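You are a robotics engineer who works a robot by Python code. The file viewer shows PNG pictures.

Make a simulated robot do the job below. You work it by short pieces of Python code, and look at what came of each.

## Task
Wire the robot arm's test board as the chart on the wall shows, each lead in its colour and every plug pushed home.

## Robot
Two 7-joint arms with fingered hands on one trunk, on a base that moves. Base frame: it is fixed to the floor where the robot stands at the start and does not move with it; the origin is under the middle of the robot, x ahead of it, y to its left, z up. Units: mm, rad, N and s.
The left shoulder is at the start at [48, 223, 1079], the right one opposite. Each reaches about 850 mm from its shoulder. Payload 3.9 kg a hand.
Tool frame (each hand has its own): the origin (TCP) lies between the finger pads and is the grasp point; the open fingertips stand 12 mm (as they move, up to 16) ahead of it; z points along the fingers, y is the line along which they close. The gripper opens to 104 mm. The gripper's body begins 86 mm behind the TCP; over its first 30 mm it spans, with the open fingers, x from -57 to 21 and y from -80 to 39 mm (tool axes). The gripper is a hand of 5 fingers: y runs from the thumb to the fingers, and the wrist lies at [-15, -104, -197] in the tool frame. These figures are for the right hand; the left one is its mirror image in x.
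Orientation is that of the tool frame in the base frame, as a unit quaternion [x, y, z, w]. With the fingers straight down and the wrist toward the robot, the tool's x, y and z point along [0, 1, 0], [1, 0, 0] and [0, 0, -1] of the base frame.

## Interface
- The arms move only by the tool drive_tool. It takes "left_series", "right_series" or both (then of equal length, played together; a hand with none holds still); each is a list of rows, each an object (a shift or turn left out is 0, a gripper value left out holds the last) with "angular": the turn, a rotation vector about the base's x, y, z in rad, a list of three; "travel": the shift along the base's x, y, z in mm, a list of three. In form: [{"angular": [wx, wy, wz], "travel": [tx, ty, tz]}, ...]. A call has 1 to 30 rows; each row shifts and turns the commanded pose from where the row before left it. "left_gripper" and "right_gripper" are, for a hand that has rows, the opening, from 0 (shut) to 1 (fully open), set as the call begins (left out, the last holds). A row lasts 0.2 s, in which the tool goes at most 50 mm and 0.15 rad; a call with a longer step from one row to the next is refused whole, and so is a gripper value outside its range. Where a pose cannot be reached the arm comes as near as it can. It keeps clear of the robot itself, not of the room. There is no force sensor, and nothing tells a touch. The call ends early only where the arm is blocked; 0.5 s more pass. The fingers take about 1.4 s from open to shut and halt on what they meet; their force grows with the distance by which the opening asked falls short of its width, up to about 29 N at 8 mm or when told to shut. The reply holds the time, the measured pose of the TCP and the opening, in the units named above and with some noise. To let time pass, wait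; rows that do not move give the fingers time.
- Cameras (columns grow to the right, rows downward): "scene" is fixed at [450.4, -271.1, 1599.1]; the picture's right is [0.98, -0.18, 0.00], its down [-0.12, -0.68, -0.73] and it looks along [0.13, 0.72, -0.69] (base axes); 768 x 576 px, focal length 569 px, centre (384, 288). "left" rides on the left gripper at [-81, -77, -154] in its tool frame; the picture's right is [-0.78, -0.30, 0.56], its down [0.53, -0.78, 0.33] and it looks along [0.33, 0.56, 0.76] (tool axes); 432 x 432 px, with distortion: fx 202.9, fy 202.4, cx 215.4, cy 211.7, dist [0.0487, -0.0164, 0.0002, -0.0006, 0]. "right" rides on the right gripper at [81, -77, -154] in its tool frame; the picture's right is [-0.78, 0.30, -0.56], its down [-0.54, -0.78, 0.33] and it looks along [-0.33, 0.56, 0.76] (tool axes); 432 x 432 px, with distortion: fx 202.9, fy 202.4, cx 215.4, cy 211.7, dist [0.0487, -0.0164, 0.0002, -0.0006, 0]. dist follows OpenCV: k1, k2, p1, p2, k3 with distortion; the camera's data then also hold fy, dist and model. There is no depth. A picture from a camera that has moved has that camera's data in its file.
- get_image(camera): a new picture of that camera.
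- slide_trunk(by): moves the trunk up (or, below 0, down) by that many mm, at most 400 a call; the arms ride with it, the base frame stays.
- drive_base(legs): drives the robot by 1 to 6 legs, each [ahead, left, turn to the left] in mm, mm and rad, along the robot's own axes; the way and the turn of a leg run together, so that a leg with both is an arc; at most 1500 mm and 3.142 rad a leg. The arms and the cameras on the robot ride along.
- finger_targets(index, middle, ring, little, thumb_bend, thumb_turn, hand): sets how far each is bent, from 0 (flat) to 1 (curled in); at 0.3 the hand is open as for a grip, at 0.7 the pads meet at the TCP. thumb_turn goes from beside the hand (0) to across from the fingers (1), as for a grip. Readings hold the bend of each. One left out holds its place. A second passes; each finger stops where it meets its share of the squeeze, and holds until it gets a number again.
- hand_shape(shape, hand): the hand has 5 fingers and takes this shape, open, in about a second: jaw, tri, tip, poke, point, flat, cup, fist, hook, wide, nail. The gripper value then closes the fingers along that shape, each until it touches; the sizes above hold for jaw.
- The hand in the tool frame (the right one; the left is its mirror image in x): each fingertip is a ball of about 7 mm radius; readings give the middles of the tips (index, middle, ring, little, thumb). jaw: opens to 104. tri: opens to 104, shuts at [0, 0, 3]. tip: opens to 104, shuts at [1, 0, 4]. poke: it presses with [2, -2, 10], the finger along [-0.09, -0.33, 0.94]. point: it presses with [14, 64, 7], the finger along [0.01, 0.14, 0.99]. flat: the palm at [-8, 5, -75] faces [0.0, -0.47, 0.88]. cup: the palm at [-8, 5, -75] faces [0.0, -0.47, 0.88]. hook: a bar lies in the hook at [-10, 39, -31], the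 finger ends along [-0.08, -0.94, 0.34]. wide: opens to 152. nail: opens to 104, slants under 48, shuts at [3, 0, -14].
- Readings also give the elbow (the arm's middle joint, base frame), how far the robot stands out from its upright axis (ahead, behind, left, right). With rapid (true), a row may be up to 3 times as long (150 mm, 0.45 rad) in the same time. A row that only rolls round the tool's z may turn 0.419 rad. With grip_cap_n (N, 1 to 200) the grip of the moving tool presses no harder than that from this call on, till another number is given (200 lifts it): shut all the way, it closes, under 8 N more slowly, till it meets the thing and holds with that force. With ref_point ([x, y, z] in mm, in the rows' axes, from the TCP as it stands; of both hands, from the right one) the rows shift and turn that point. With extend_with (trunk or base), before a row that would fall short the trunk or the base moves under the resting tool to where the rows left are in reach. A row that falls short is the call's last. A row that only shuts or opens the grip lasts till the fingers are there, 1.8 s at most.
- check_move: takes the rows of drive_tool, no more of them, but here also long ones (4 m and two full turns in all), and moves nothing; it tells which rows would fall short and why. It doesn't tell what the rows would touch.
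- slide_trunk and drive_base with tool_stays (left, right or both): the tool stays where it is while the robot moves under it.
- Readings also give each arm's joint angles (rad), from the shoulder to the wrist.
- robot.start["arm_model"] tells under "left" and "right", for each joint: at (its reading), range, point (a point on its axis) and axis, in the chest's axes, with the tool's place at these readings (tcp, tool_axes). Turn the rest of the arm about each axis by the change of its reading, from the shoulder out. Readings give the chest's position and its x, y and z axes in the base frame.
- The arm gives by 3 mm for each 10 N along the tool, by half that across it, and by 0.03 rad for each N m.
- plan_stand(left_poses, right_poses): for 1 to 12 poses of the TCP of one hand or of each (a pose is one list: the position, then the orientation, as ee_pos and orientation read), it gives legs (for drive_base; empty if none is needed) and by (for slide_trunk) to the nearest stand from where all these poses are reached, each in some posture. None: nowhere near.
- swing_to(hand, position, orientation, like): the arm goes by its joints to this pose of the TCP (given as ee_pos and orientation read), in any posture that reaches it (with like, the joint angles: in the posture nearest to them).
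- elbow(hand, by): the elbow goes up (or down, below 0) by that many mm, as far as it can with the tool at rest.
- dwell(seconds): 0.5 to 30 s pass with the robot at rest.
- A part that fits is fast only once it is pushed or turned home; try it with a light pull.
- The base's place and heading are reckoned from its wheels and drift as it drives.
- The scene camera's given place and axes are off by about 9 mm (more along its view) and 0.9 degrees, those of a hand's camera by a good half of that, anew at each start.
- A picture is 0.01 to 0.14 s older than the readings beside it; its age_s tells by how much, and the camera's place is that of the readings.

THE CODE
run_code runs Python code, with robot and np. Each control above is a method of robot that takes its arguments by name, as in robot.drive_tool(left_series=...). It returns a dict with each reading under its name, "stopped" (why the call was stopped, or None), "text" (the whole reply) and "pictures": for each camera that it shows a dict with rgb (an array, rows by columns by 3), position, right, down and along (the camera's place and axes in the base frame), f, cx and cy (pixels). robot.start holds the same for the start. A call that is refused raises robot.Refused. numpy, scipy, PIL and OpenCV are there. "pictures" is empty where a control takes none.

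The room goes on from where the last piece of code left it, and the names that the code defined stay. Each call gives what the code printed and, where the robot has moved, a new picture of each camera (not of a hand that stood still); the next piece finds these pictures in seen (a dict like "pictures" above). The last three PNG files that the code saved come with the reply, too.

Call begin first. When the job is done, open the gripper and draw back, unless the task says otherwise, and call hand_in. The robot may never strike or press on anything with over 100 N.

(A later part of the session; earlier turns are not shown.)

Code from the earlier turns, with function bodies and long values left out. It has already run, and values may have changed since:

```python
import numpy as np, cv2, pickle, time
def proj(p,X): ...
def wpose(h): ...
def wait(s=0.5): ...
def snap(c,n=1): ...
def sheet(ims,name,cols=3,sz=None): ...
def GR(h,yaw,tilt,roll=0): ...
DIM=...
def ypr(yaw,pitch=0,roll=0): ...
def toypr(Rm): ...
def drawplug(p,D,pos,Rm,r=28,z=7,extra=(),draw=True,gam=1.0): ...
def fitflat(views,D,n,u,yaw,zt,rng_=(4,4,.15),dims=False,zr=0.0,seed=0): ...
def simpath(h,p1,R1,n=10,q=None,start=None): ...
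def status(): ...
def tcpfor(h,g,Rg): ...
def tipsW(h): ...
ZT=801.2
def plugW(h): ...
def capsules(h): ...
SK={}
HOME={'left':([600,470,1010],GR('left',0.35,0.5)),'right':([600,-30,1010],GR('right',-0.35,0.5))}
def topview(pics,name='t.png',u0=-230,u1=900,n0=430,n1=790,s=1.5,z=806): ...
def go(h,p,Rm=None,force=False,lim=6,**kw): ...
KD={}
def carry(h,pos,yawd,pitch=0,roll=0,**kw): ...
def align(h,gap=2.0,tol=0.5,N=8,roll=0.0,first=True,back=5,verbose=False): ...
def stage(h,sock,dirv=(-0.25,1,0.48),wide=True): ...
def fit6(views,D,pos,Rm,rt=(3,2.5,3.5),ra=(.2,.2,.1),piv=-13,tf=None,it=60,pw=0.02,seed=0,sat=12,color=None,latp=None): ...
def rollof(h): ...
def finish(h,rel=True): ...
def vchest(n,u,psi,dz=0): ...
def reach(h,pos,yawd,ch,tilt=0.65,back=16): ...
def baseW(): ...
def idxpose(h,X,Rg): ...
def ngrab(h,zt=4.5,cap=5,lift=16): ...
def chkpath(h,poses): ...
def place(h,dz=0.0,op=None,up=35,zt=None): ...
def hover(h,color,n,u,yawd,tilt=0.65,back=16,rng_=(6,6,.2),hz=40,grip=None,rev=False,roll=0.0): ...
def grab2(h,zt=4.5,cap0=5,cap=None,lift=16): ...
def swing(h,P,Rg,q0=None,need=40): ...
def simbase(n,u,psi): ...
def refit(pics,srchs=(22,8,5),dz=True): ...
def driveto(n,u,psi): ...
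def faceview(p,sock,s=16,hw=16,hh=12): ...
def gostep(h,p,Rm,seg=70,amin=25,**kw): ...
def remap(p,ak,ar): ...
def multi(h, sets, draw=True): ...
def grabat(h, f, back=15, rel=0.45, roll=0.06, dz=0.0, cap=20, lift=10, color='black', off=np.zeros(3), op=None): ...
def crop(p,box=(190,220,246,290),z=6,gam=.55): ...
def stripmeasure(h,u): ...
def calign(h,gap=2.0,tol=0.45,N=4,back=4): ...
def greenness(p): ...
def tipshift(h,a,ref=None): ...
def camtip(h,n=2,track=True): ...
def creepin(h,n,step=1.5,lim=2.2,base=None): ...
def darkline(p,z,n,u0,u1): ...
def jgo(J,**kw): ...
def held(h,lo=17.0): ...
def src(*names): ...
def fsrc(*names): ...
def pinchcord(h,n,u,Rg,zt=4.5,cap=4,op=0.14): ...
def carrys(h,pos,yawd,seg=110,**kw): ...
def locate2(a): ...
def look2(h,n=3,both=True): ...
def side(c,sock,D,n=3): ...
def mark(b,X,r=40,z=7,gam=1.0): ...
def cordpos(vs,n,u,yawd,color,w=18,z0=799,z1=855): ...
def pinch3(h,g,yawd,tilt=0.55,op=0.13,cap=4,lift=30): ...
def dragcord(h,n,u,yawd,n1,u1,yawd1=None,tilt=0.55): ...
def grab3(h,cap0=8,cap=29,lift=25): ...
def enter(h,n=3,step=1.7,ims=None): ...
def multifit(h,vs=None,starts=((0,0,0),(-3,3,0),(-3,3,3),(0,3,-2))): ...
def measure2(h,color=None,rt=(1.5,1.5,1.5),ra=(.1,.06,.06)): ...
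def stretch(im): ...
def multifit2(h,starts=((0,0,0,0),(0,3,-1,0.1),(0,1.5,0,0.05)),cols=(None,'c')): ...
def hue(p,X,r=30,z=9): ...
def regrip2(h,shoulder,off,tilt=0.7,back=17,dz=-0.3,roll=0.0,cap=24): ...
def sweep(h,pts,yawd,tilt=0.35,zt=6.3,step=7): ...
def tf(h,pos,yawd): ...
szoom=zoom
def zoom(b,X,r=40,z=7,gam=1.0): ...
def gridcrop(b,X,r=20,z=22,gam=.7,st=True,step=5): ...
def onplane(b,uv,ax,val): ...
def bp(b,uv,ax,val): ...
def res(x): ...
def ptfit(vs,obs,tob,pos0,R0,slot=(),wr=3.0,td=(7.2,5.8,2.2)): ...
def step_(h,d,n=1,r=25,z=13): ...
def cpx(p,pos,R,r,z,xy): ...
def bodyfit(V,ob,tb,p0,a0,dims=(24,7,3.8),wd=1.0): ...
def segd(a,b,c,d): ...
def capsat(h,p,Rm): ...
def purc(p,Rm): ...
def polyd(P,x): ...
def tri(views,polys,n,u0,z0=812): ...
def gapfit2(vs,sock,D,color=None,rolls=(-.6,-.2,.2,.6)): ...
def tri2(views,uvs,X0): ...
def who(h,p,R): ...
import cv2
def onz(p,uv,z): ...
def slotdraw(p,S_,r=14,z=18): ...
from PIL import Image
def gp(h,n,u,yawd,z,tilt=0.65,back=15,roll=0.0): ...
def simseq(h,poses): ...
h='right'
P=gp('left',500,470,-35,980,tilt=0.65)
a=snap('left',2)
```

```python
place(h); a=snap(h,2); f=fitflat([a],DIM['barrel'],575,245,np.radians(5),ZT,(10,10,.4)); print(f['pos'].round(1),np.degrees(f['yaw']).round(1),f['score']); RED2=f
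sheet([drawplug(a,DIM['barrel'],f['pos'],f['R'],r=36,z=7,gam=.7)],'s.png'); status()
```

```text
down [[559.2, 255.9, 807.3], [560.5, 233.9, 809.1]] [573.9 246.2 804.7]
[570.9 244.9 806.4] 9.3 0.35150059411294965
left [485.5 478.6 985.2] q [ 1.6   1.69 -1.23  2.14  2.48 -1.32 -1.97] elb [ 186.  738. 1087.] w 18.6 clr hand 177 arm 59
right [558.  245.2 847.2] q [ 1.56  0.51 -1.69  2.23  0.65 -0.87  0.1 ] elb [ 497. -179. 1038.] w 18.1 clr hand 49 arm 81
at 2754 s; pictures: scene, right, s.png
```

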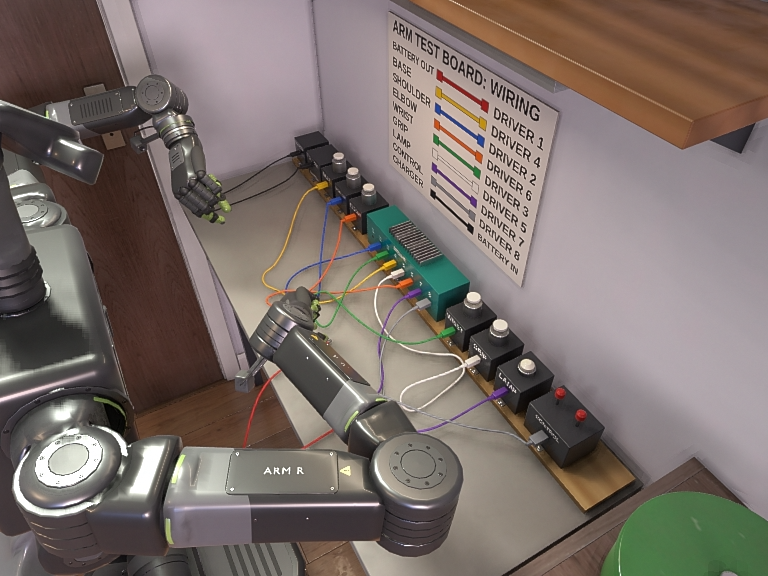

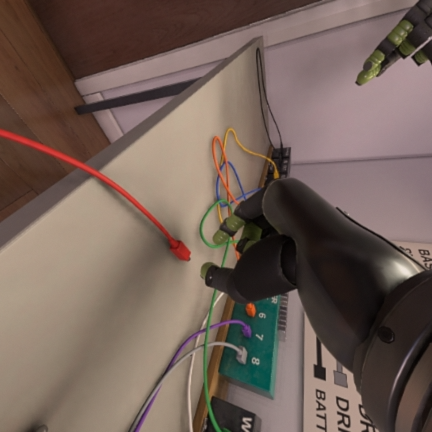

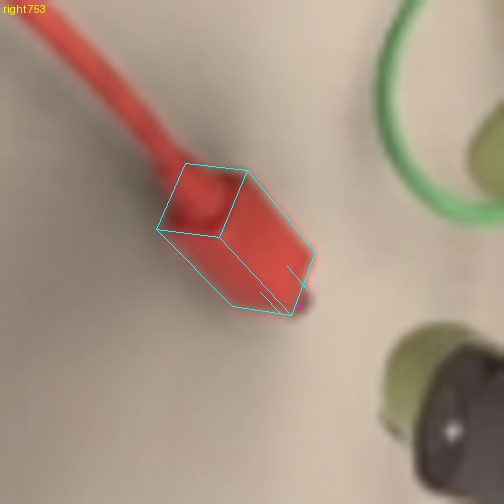

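```python
for r in (0,0.02,0.06): print(r,GR(h,np.radians(91),0.65,r)[:,1].round(3))
p,Rm=wpose(h); go(h,p+[0,0,35],Rm)
gostep(h,*gp(h,521.5,102,91,ZT+70,roll=0.02))
a=hover(h,'red',521.5,102,91,tilt=0.65,back=15,roll=0.035); sheet([a],'s.png'); status()
```

```text
0 [-1.    -0.017  0.   ]
0.02 [-1.    -0.017  0.02 ]
0.06 [-0.998 -0.017  0.06 ]
right clear [71, 71, 67, 67, 64, 65]
seen [522.6 102.9 806.4] 79.5 score 0.32
left [483.2 478.1 984.5] q [ 1.6   1.69 -1.23  2.13  2.48 -1.32 -1.98] elb [ 180.  738. 1090.] w 18.6 clr hand 176 arm 59
right [522.9  85.2 848.9] q [ 1.58  0.8  -1.62  1.75  2.37 -1.47 -2.52] elb [ 445. -258. 1051.] w 19.9 clr hand 50 arm 91
at 2763 s; pictures: scene, right, s.png
```

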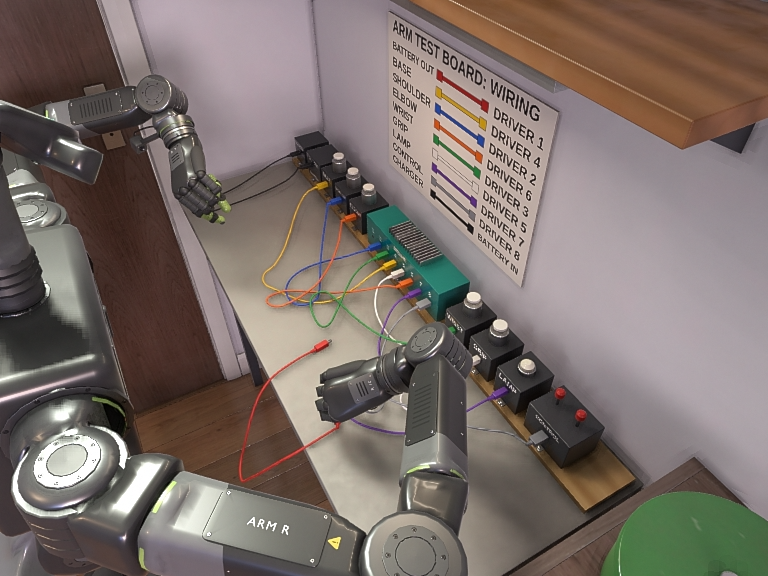

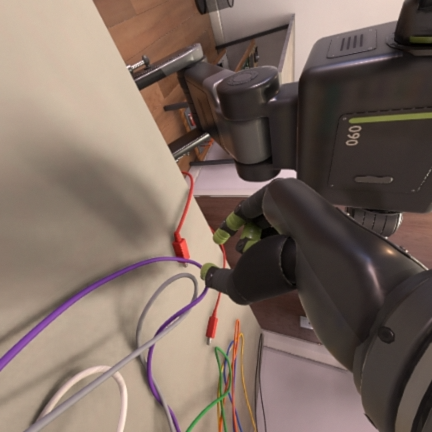

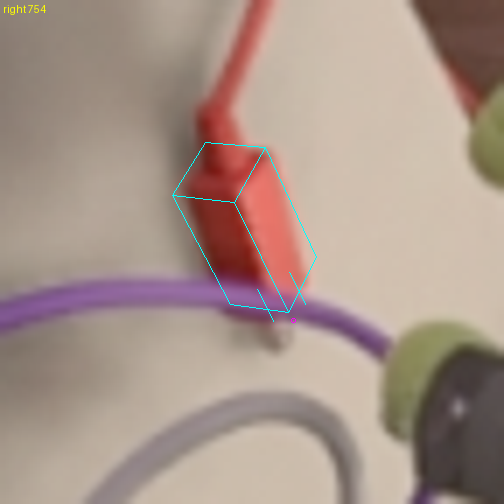

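```python
D=DIM['barrel']
a=snap(h,3); a['caps']=capsules(h); b=snap('left',3)
f=fitflat([a],D,523,103,np.radians(72),ZT,(8,8,.35)); print(f['pos'].round(1),np.degrees(f['yaw']).round(1),f['score'])
f2=fit6([a],D,f['pos'],f['R'],rt=(2,2,1.5),ra=(.15,.15,.4),piv=-12,color='red'); print(f2['pos'].round(1),np.degrees(toypr(f2['R'])).round(1),f2['score'])
sheet([drawplug(a,D,f['pos'],f['R'],r=36,z=7,gam=.7),drawplug(a,D,f2['pos'],f2['R'],r=36,z=7,gam=.7),drawplug(b,D,f['pos'],f['R'],r=36,z=7,gam=.7)],'s.png')
szoom((290,380,440,480),8,name='z.png')
```

```text
[526.1 102.8 806.4] 67.9 0.3375918195340322
[525.3 103.1 805.4] [70.3 -2.9 -1.8] 0.543
at 2763 s; pictures: s.png, z.png
```

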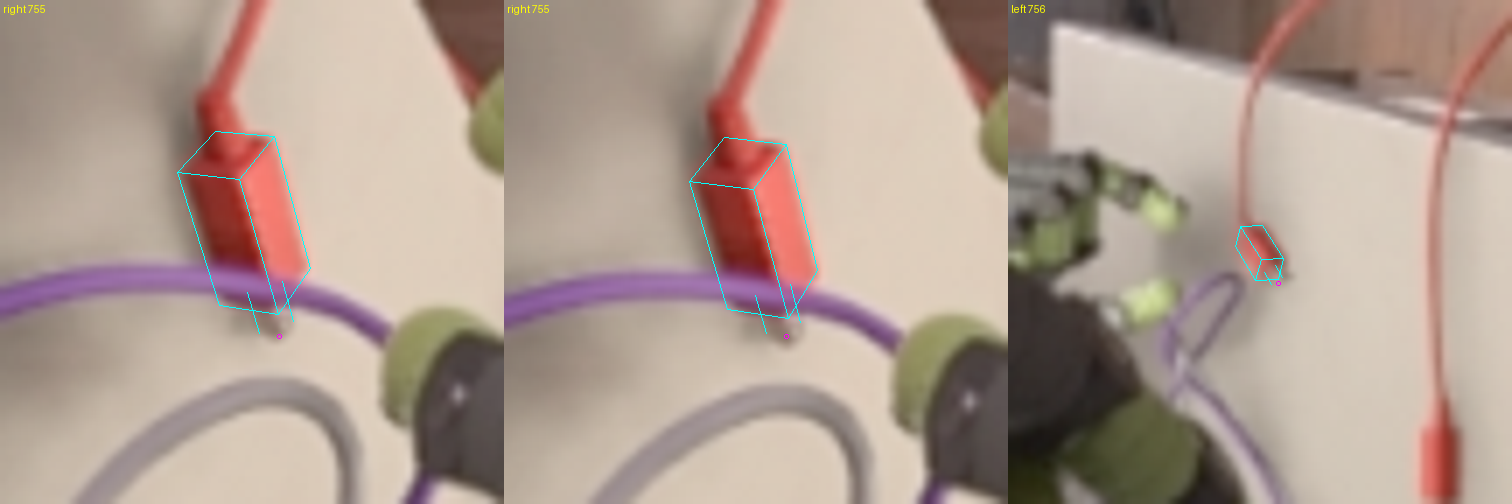

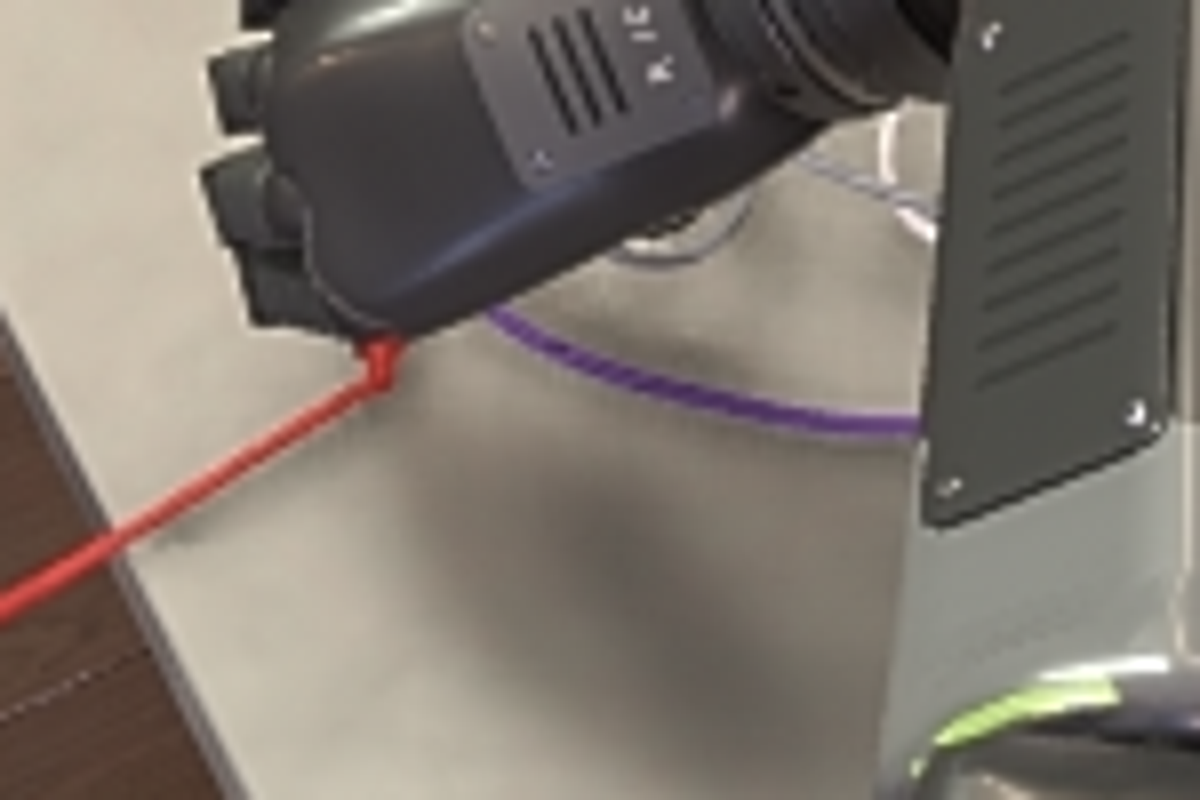

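```python
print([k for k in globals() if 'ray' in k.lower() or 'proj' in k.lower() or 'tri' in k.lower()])
def purplemask(p):
    r=np.clip(p['rgb'],0,255).astype(np.float32); return (r[...,2]-r[...,1]>22)&(r[...,0]-r[...,1]>8)&(r[...,2]>r[...,0]+5)
ma,mb=purplemask(a),purplemask(b); sc=snap('scene',2); ms=purplemask(sc)
G=np.stack(np.meshgrid(np.arange(500,600,1.5),np.arange(40,150,1.5),np.arange(ZT,ZT+50,1.5),indexing='ij'),-1).reshape(-1,3)
def hit(p,m,G):
    uv=np.round(proj(p,G)).astype(int); ok=(uv[:,0]>=0)&(uv[:,0]<m.shape[1])&(uv[:,1]>=0)&(uv[:,1]<m.shape[0]); r=np.zeros(len(G),bool); r[ok]=m[uv[ok,1],uv[ok,0]]; return r
k=hit(a,ma,G)&hit(b,cv2.dilate(mb.astype(np.uint8),np.ones((2,2)))>0,G); Q=G[k]; print(len(Q))
for u0 in range(40,150,8):
    q=Q[(Q[:,1]>=u0)&(Q[:,1]<u0+8)]
    if len(q): print(u0,len(q),q.mean(0).round(0),q.min(0).round(0),q.max(0).round(0))
```

```text
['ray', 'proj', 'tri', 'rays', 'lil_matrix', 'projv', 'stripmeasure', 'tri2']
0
at 2763 s; pictures: none, as the robot has not moved
```

```python
print(ma.sum(),mb.sum())
sheet([gridcrop(a,np.array([545,90,815.]),r=60,z=7),gridcrop(b,np.array([545,90,815.]),r=30,z=14)],'s.png')
```

```text
1547 930
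at 2763 s; pictures: s.png
```

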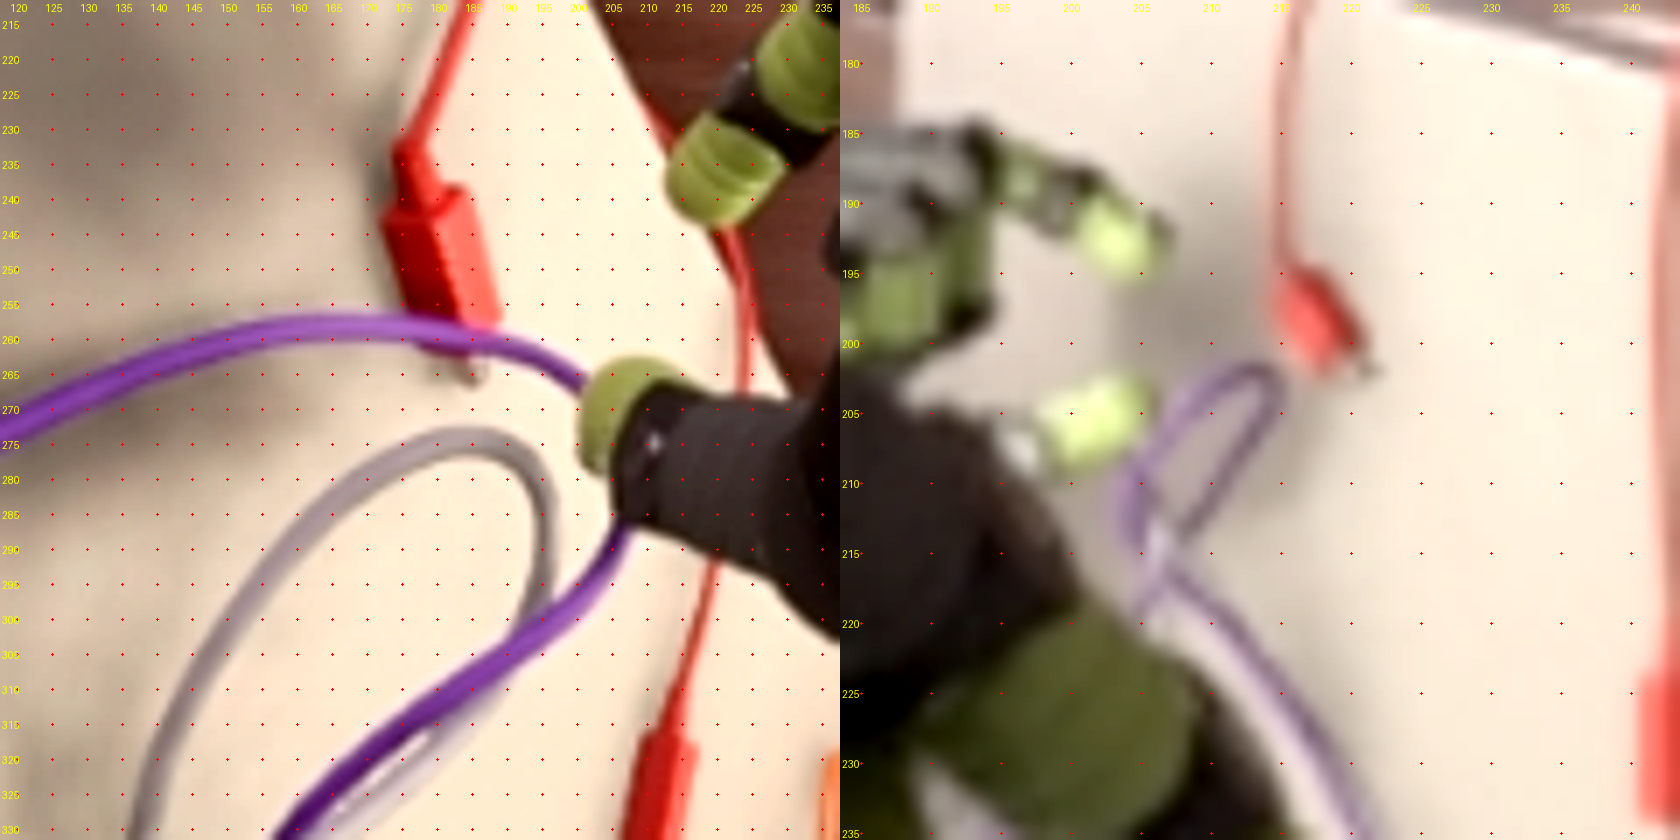

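```python
ca=np.array([(120,273),(135,265),(150,260),(165,258),(180,259),(190,261),(200,266),(206,273)],float)
cb=np.array([(204.5,213),(204.7,209),(206.5,206),(209,203.5),(212,202),(214,202.3),(214.6,204),(213,207),(210,211.5)],float)
def dens(c,k=20): return np.vstack([c[i]+(c[i+1]-c[i])*t for i in range(len(c)-1) for t in np.arange(k)/k])
from scipy.spatial import cKDTree
G=np.stack(np.meshgrid(np.arange(500,620,1.),np.arange(10,150,1.),np.arange(ZT,ZT+50,1.),indexing='ij'),-1).reshape(-1,3)
da=cKDTree(dens(ca)).query(proj(a,G))[0]; db=cKDTree(dens(cb)).query(proj(b,G))[0]; Q=G[(da<1)&(db<0.6)]
for u0 in range(10,150,8):
    q=Q[(Q[:,1]>=u0)&(Q[:,1]<u0+8)]
    if len(q): print(u0,len(q),q.mean(0).round(0),q.min(0).round(0),q.max(0).round(0))
print(proj(b,np.array([[525.5,103,806.4]])),tipsW(h).round(1),proj(b,tipsW(h)))
```

```text
18 32 [573.  24. 819.] [570.  21. 816.] [576.  25. 820.]
26 59 [567.  29. 819.] [562.  26. 817.] [571.  33. 821.]
34 92 [562.  38. 814.] [556.  34. 801.] [572.  41. 821.]
42 107 [557.  46. 813.] [551.  42. 801.] [567.  49. 822.]
50 117 [551.  54. 814.] [546.  50. 801.] [559.  57. 823.]
58 147 [546.  62. 813.] [542.  58. 801.] [552.  65. 825.]
66 189 [541.  70. 815.] [539.  66. 801.] [546.  73. 827.]
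74 254 [537.  78. 818.] [535.  74. 806.] [540.  81. 830.]
82 311 [534.  86. 822.] [532.  82. 810.] [538.  89. 836.]
90 373 [534.  93. 829.] [529.  90. 815.] [541.  97. 841.]
98 165 [531. 101. 826.] [528.  98. 818.] [539. 105. 839.]
106 69 [528. 109. 825.] [527. 106. 822.] [530. 113. 827.]
114 60 [529. 117. 827.] [527. 114. 825.] [531. 121. 829.]
122 6 [529. 122. 828.] [528. 122. 827.] [530. 123. 828.]
[[218.944 200.793]] [[504.2  87.1 846.9]
 [541.3  88.  846. ]] [[204.387 192.903]
 [204.232 205.394]]
at 2763 s; pictures: none, as the robot has not moved
```

```python
f=fitflat([a],D,525.5,103,np.radians(69),ZT,(2,2,.06)); print(f['pos'].round(1),np.degrees(f['yaw']).round(1),f['score']); KD[h]['f']=f
Rg=GR(h,f['yaw'],0.65,0.035); g=f['pos']+f['R']@[-15,0,0]; dv=-f['R'][:,1]
go(h,tcpfor(h,[g[0]-16*dv[0],g[1]-16*dv[1],ZT+44],Rg),Rg,step=12)
go(h,tcpfor(h,[g[0]-16*dv[0],g[1]-16*dv[1],ZT+21],Rg),Rg,step=8,lim=0); wait(0.5); print(tipsW(h).round(1))
a1=snap(h,2)
go(h,tcpfor(h,[g[0],g[1],ZT+20],Rg),Rg,step=6,lim=0); wait(0.5); print(tipsW(h).round(1))
a2=snap(h,2); b2=snap('left',2); a2['caps']=capsules(h)
f=fitflat([a2],D,*f['pos'][:2],f['yaw'],ZT,(3,3,.1)); print(f['pos'].round(1),np.degrees(f['yaw']).round(1),f['score'])
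sheet([drawplug(x,D,f['pos'],f['R'],r=40,z=7,gam=.7) for x in (a1,a2,b2)],'s.png')
```

```text
[526.2 102.8 806.4] 67.9 0.3376225940568258
[[488.8 102.4 823.3]
 [523.2  88.4 822.5]]
[[504.   96.7 821.5]
 [538.3  82.7 820.2]]
[524.8 104.7 806.4] 68.8 0.38826761178731617
at 2767 s; pictures: scene, right, s.png
```

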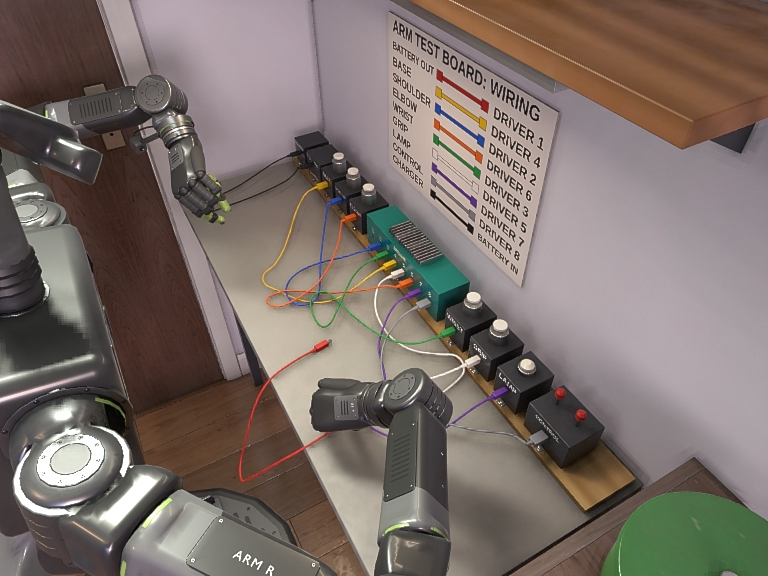

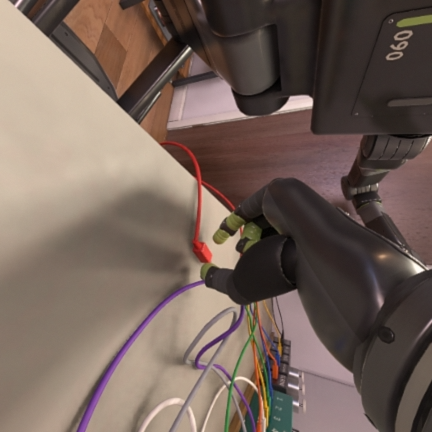

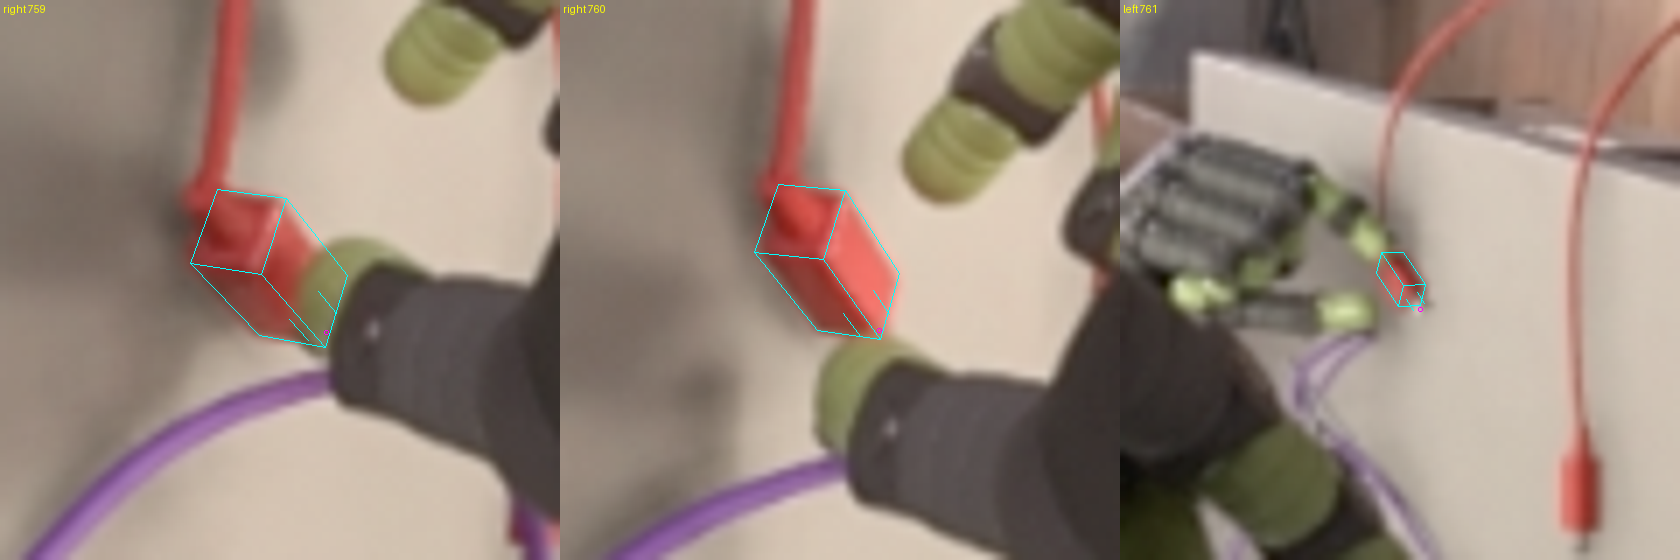

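```python
f['pos'][:2]=[525.0,104.0]; KD[h]['f']=f; KD[h]['back']=14.5
ims=grab3(h,cap=16); sheet(ims,'s.png'); print(held(h,15)); status()
```

```text
z [[811.9, 811.0], [809.7, 809.4], [809.3, 809.0]] tips [[502.0, 96.9, 809.3], [537.1, 84.2, 809.0]] want [519.8  90.5 806.4]
closed 0.0 [[509.8, 93.5, 807.8], [528.3, 87.2, 810.0]]
up [1.1, 8.5, 5.0] [-1.0, -10.8, 3.6]
lifted 0.0 [2.7, 7.2, 5.2] [-2.6, -13.3, 3.5]
([2.7, 7.2, 5.2], [-2.6, -13.3, 3.5])
left [484.3 478.5 984.8] q [ 1.6   1.69 -1.23  2.13  2.48 -1.32 -1.98] elb [ 180.  738. 1090.] w 18.6 clr hand 176 arm 59
right [518.   88.2 834.5] q [ 1.52  0.96 -1.62  1.95  2.3  -1.12 -2.27] elb [ 408. -295. 1045.] w 0.0 clr hand 35 arm 95
at 2777 s; pictures: scene, right, s.png
```

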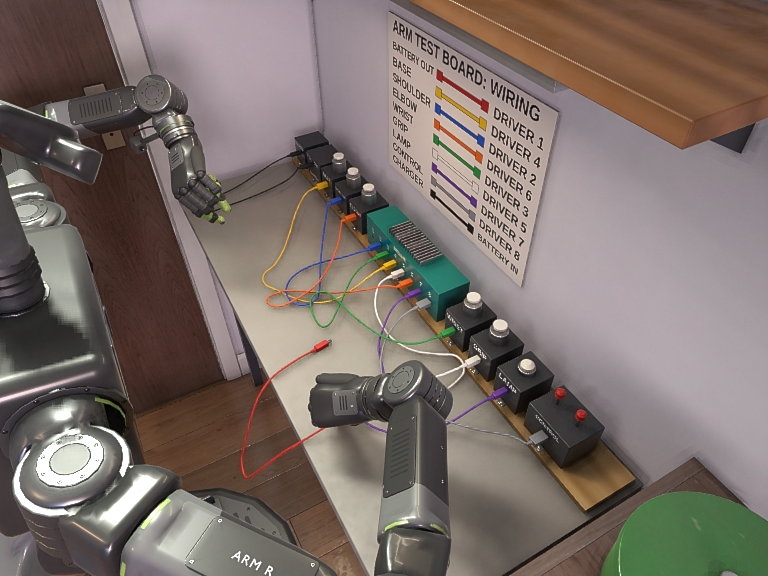

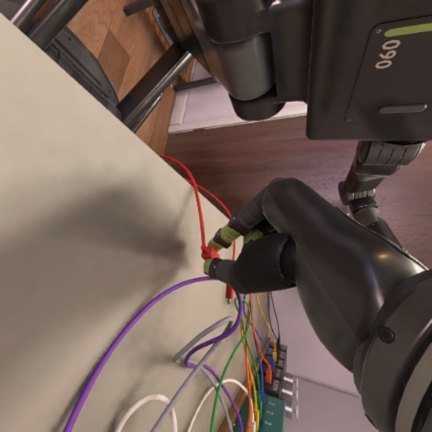

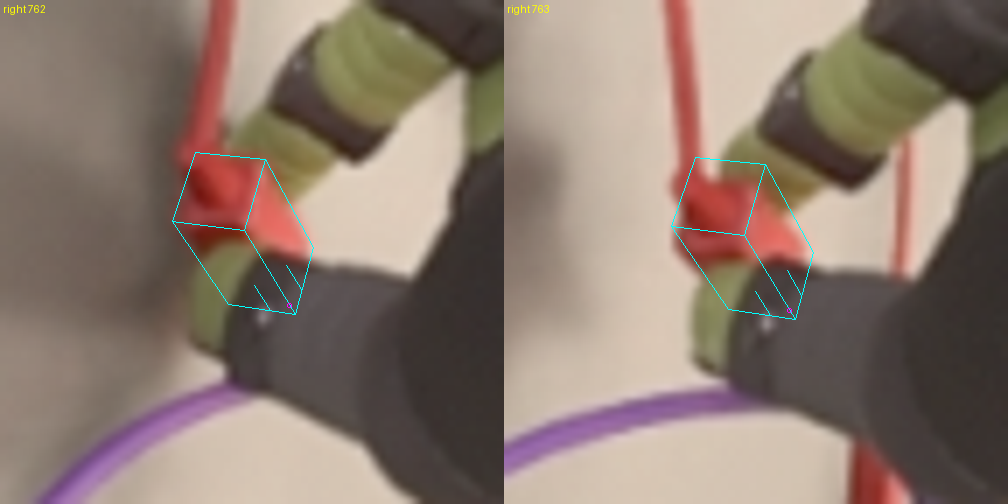

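```python
carry(h,[505,140,ZT+32],55,step=12); print(held(h,15))
carry(h,[540,175,ZT+30],10,step=12); print(held(h,15)); wait(0.5)
a=snap(h,2); b=snap('left',2); sheet([drawplug(x,KD[h]['D'],*plugW(h),r=36,z=7,gam=.7) for x in (a,b)],'s.png'); status()
```

```text
([2.7, 7.2, 5.2], [-2.6, -13.3, 3.5])
([2.7, 7.2, 5.2], [-2.6, -13.3, 3.5])
left [484.4 478.8 984.2] q [ 1.6   1.69 -1.23  2.13  2.48 -1.32 -1.98] elb [ 181.  736. 1090.] w 18.6 clr hand 176 arm 58
right [521.4 173.3 836.1] q [ 1.44  0.8  -1.64  2.43  0.66 -0.82 -0.08] elb [ 441. -259. 1016.] w 0.0 clr hand 35 arm 83
at 2782 s; pictures: scene, right, s.png
```

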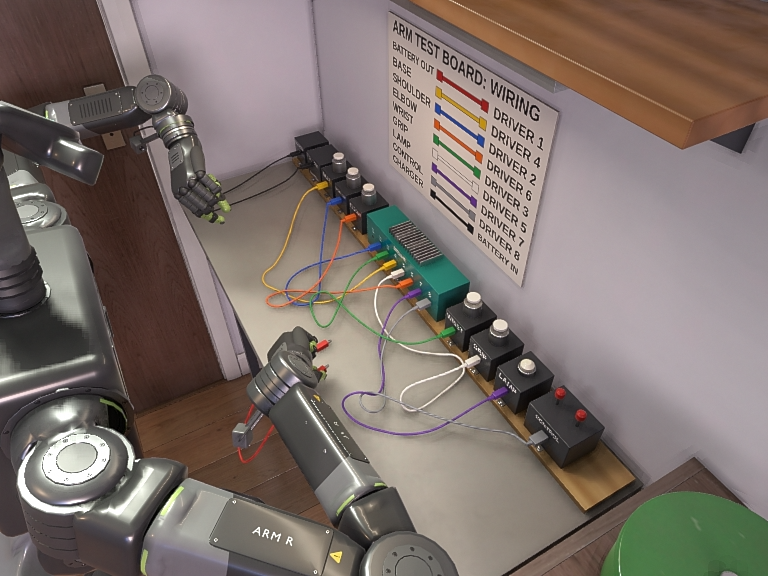

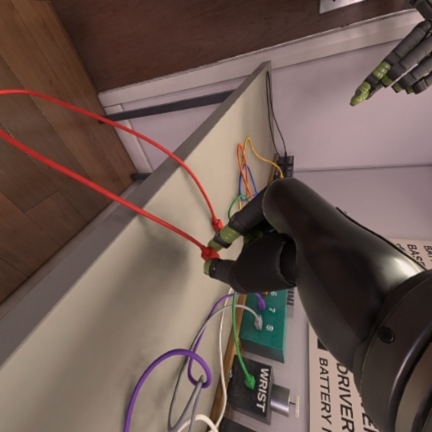

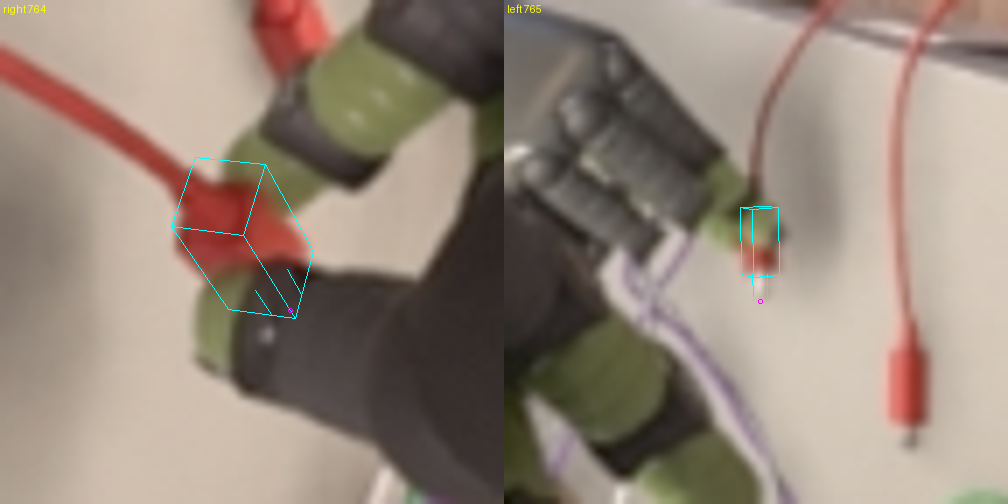

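```python
carry(h,[565,175,ZT+25],5,step=10); place(h,up=33)
a=snap(h,2); a['caps']=capsules(h); f=fitflat([a],D,562,175,np.radians(12),ZT,(10,10,.4)); print(f['pos'].round(1),np.degrees(f['yaw']).round(1),f['score'])
im=hover(h,'red',*f['pos'][:2],np.degrees(f['yaw']),tilt=0.65,back=14.5,roll=0.02); sheet([drawplug(a,D,f['pos'],f['R'],r=36,z=7,gam=.7),im],'s.png')
```

```text
down [[547.7, 181.4, 808.2], [552.7, 161.1, 812.0]] [564.8 174.3 807.9]
[564.2 174.1 806.4] 12.0 0.35899446203126323
seen [562.9 174.2 806.4] 11.0 score 0.37
at 2790 s; pictures: scene, right, s.png
```

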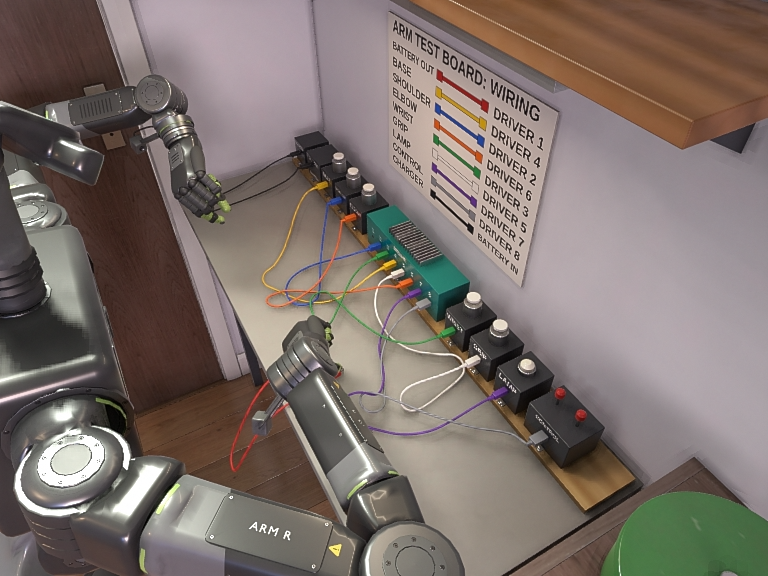

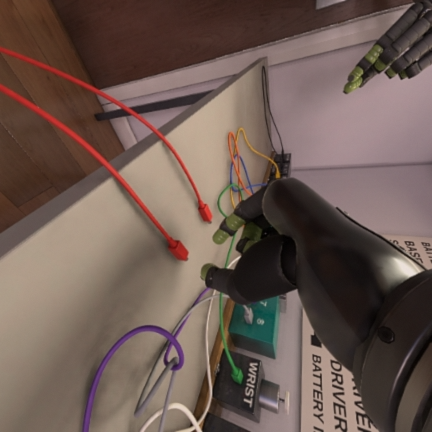

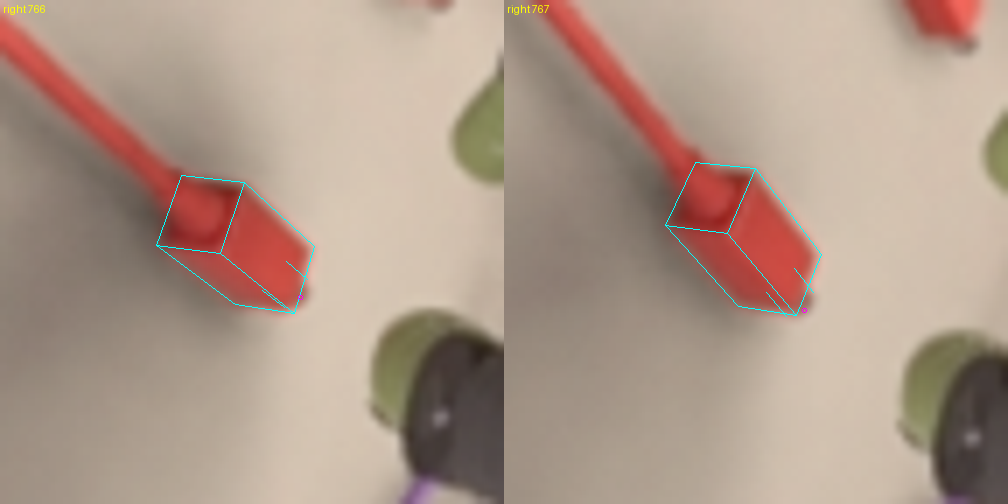

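```python
f=KD[h]['f']; f['yaw']=np.radians(12.5); f['R']=ypr(f['yaw']); f['pos'][0]=563.5; KD[h]['roll']=0.035
ims=grab3(h,cap=16); sheet(ims,'s.png'); print(held(h,15)); status()
```

```text
z [[811.4, 811.7], [809.8, 810.1], [809.6, 810.3], [807.5, 807.8]] tips [[544.7, 189.3, 807.5], [552.5, 154.0, 807.8]] want [549.3 171.  806.4]
closed 2.5 [[545.9, 181.5, 806.9], [550.9, 162.4, 809.5]]
up [0.8, 8.2, 5.2] [-0.5, -14.0, 3.1]
lifted 2.1 [0.8, 8.2, 5.2] [-1.1, -12.3, 3.4]
([0.8, 8.2, 5.2], [-1.1, -12.3, 3.4])
left [484.5 478.8 984.2] q [ 1.6   1.69 -1.23  2.13  2.48 -1.32 -1.98] elb [ 180.  735. 1090.] w 18.6 clr hand 177 arm 60
right [546.  170.8 835.6] q [ 1.49  0.82 -1.68  2.34  0.76 -0.69 -0.19] elb [ 437. -260. 1027.] w 2.1 clr hand 35 arm 92
at 2800 s; pictures: scene, right, s.png
```

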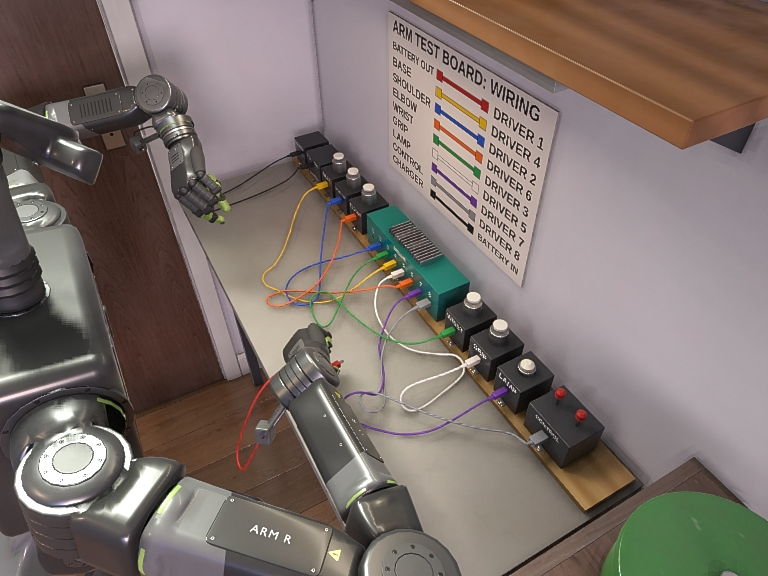

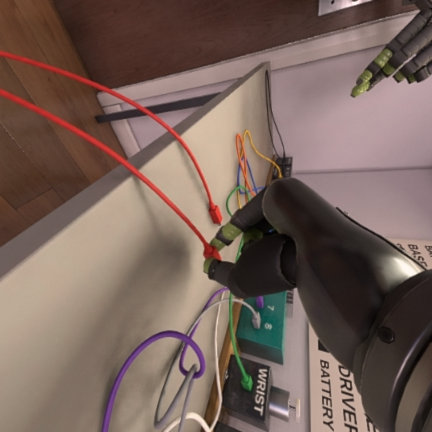

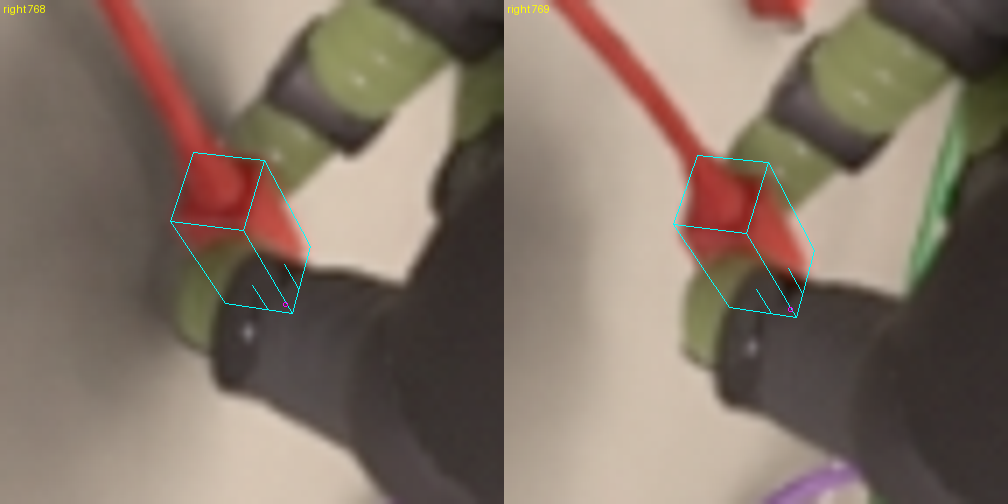

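```python
P=(np.array([640,600,1010.]),HOME['left'][1]); print(simpath('left',*P))
gostep('left',*HOME['left']); 
print(simpath('left',*P)); gostep('left',*P)
carry(h,[560,190,925],5,step=16); print(held(h,15))
carry(h,[600,400,935],0,step=18); print(held(h,15)); status()
```

```text
{'hand': 149, 'tips': 162, 'arm': 51, 'pair': 266, 'err': 0.0, 'q': array([ 1.63 ,  1.476, -1.146,  1.758,  1.914, -1.176, -1.11 ])}
left clear [56, 50, 51, 60]
{'hand': 149, 'tips': 162, 'arm': 54, 'pair': 248, 'err': 0.0, 'q': array([ 1.617,  1.481, -1.148,  1.763,  1.915, -1.164, -1.114])}
left clear [55, 54]
([0.8, 8.2, 5.2], [0.2, -12.0, 3.0])
([0.8, 8.2, 5.2], [-1.3, -12.2, 2.9])
left [ 639.9  601.9 1010.7] q [ 1.6   1.47 -1.09  1.77  1.9  -1.19 -1.09] elb [ 252.  733. 1082.] w 18.6 clr hand 146 arm 51
right [583.2 400.1 939.5] q [ 1.71 -0.01 -1.51  1.81  0.82 -1.09  0.2 ] elb [ 533.  -13. 1083.] w 2.1 clr hand 141 arm 212
at 2811 s; pictures: scene, right, left
```

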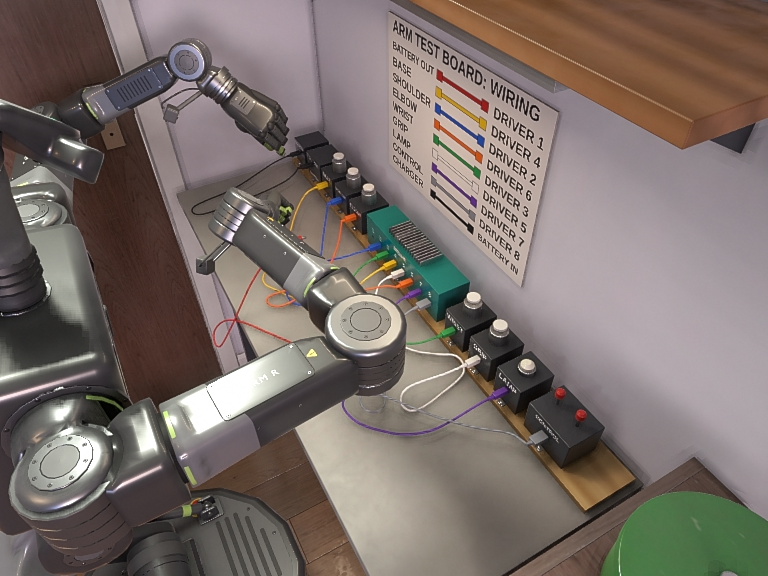

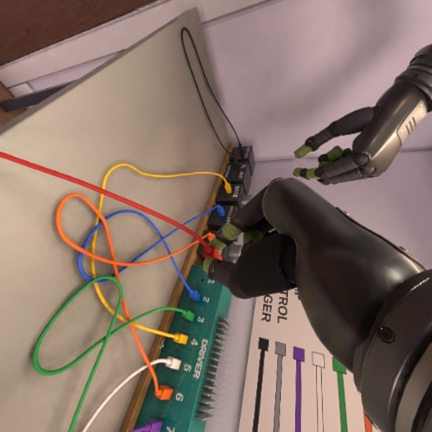

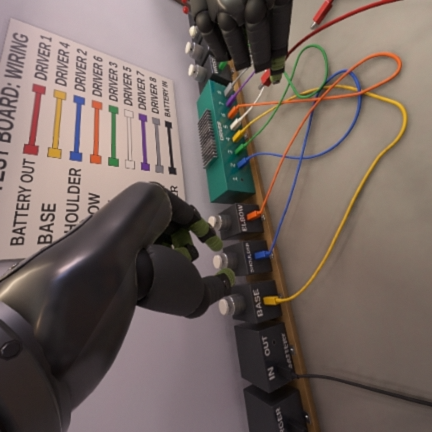

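```python
carry(h,[690,433,900],0,step=16); print(held(h,15))
ims=stage(h,'d1',dirv=(-0.3,1,0.6)); sheet(ims,'s.png'); print(held(h,15))
```

```text
([0.8, 8.2, 5.2], [-1.3, -12.2, 2.9])
{'p': array([844.47 , 449.486, 956.311]), 'dir': array([-0.25,  0.87,  0.43]), 'dist': 165, 'ytr': array([-0.44,  1.17, -0.39]), 'uv': (53, 134), 'cost': np.float64(2.2)}
right loc (4, 1.81, 0.06); left loc (3, 5.27, 0.03); tip [759.9 429.3 845.5] ypr [-3.  -0.6 -7.9] score 0.696 moved [-0.1 -3.9 -0.8] tilt 0.66 pinch in plug [-16.7  -0.2   2.1]
left [844.8 450.  955.2] q [ 1.26  0.72 -0.82  0.86  2.5  -1.22 -2.47] elb [440. 616. 982.] w 18.6 clr hand 30 arm 111
right [732.2 434.6 851.2] q [ 1.56 -0.16 -1.6   1.13  0.95 -0.69 -0.24] elb [ 520.   35. 1039.] w 4.1 clr hand 29 arm 163
([0.8, 8.3, 4.6], [0.0, -11.9, 2.6])
at 2820 s; pictures: scene, right, left, s.png
```

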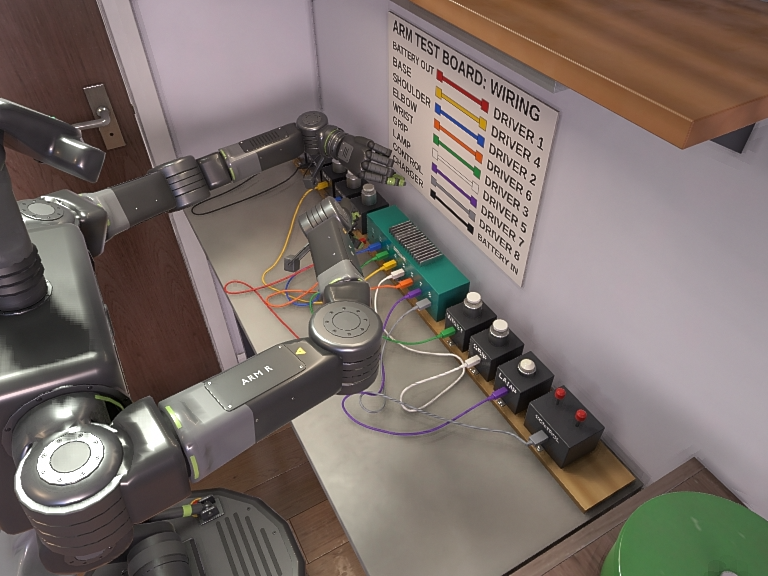

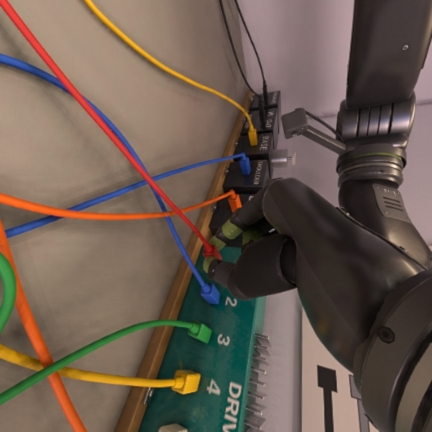

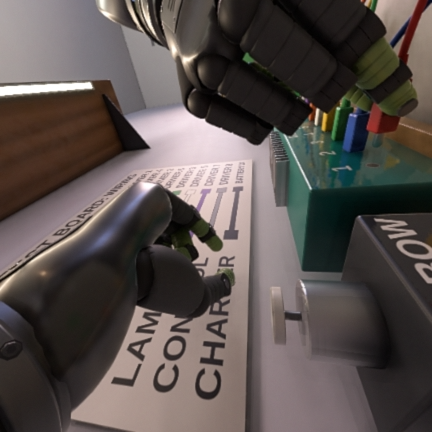

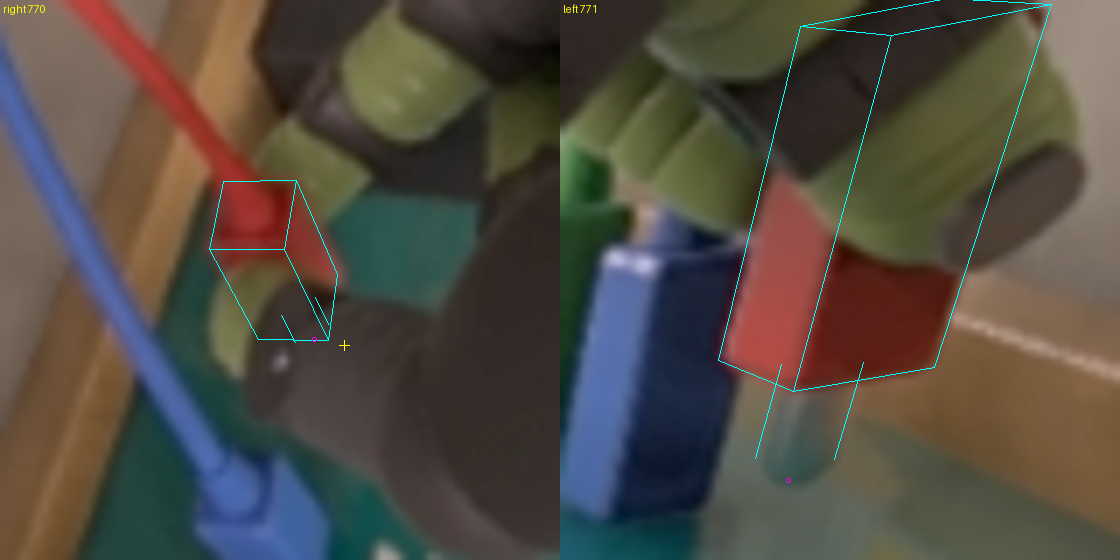

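```python
S=SK['d1']; ims=measure2(h,'red')
align(h,gap=4.0,roll=rollof(h),back=3)
ims=measure2(h,'red'); vs=KD[h]['vs']
sheet(ims,'s.png'); sheet([gridcrop(vs[1],S-[5,0,0],r=30,z=14)],'g.png'); print(held(h,15))
```

```text
right loc (4, 1.83, 0.06); left loc (3, 5.29, 0.03); tip-S [-10.7  -3.9  -0.9] ypr [-2.9 -0.7 -7.6] score 0.701 moved [ 0.   0.2 -0. ] pinch [-16.7  -0.3   2.1]
align [[-1.3, -0.4, -0.8], [0.8, -0.1, -0.6], [-0.3, -0.7, -0.6], [-0.0, -0.4, -0.2]] [-0.2 -0.2 -7.5]
right loc (4, 1.91, 0.05); left loc (3, 5.16, 0.03); tip-S [-4.7 -0.2 -0.9] ypr [ 0.5 -0.8 -6.6] score 0.693 moved [-0.5  0.2 -0.6] pinch [-17.1  -0.2   2. ]
([1.6, 7.2, 5.2], [0.9, -12.3, 2.8])
at 2828 s; pictures: scene, right, s.png, g.png
```

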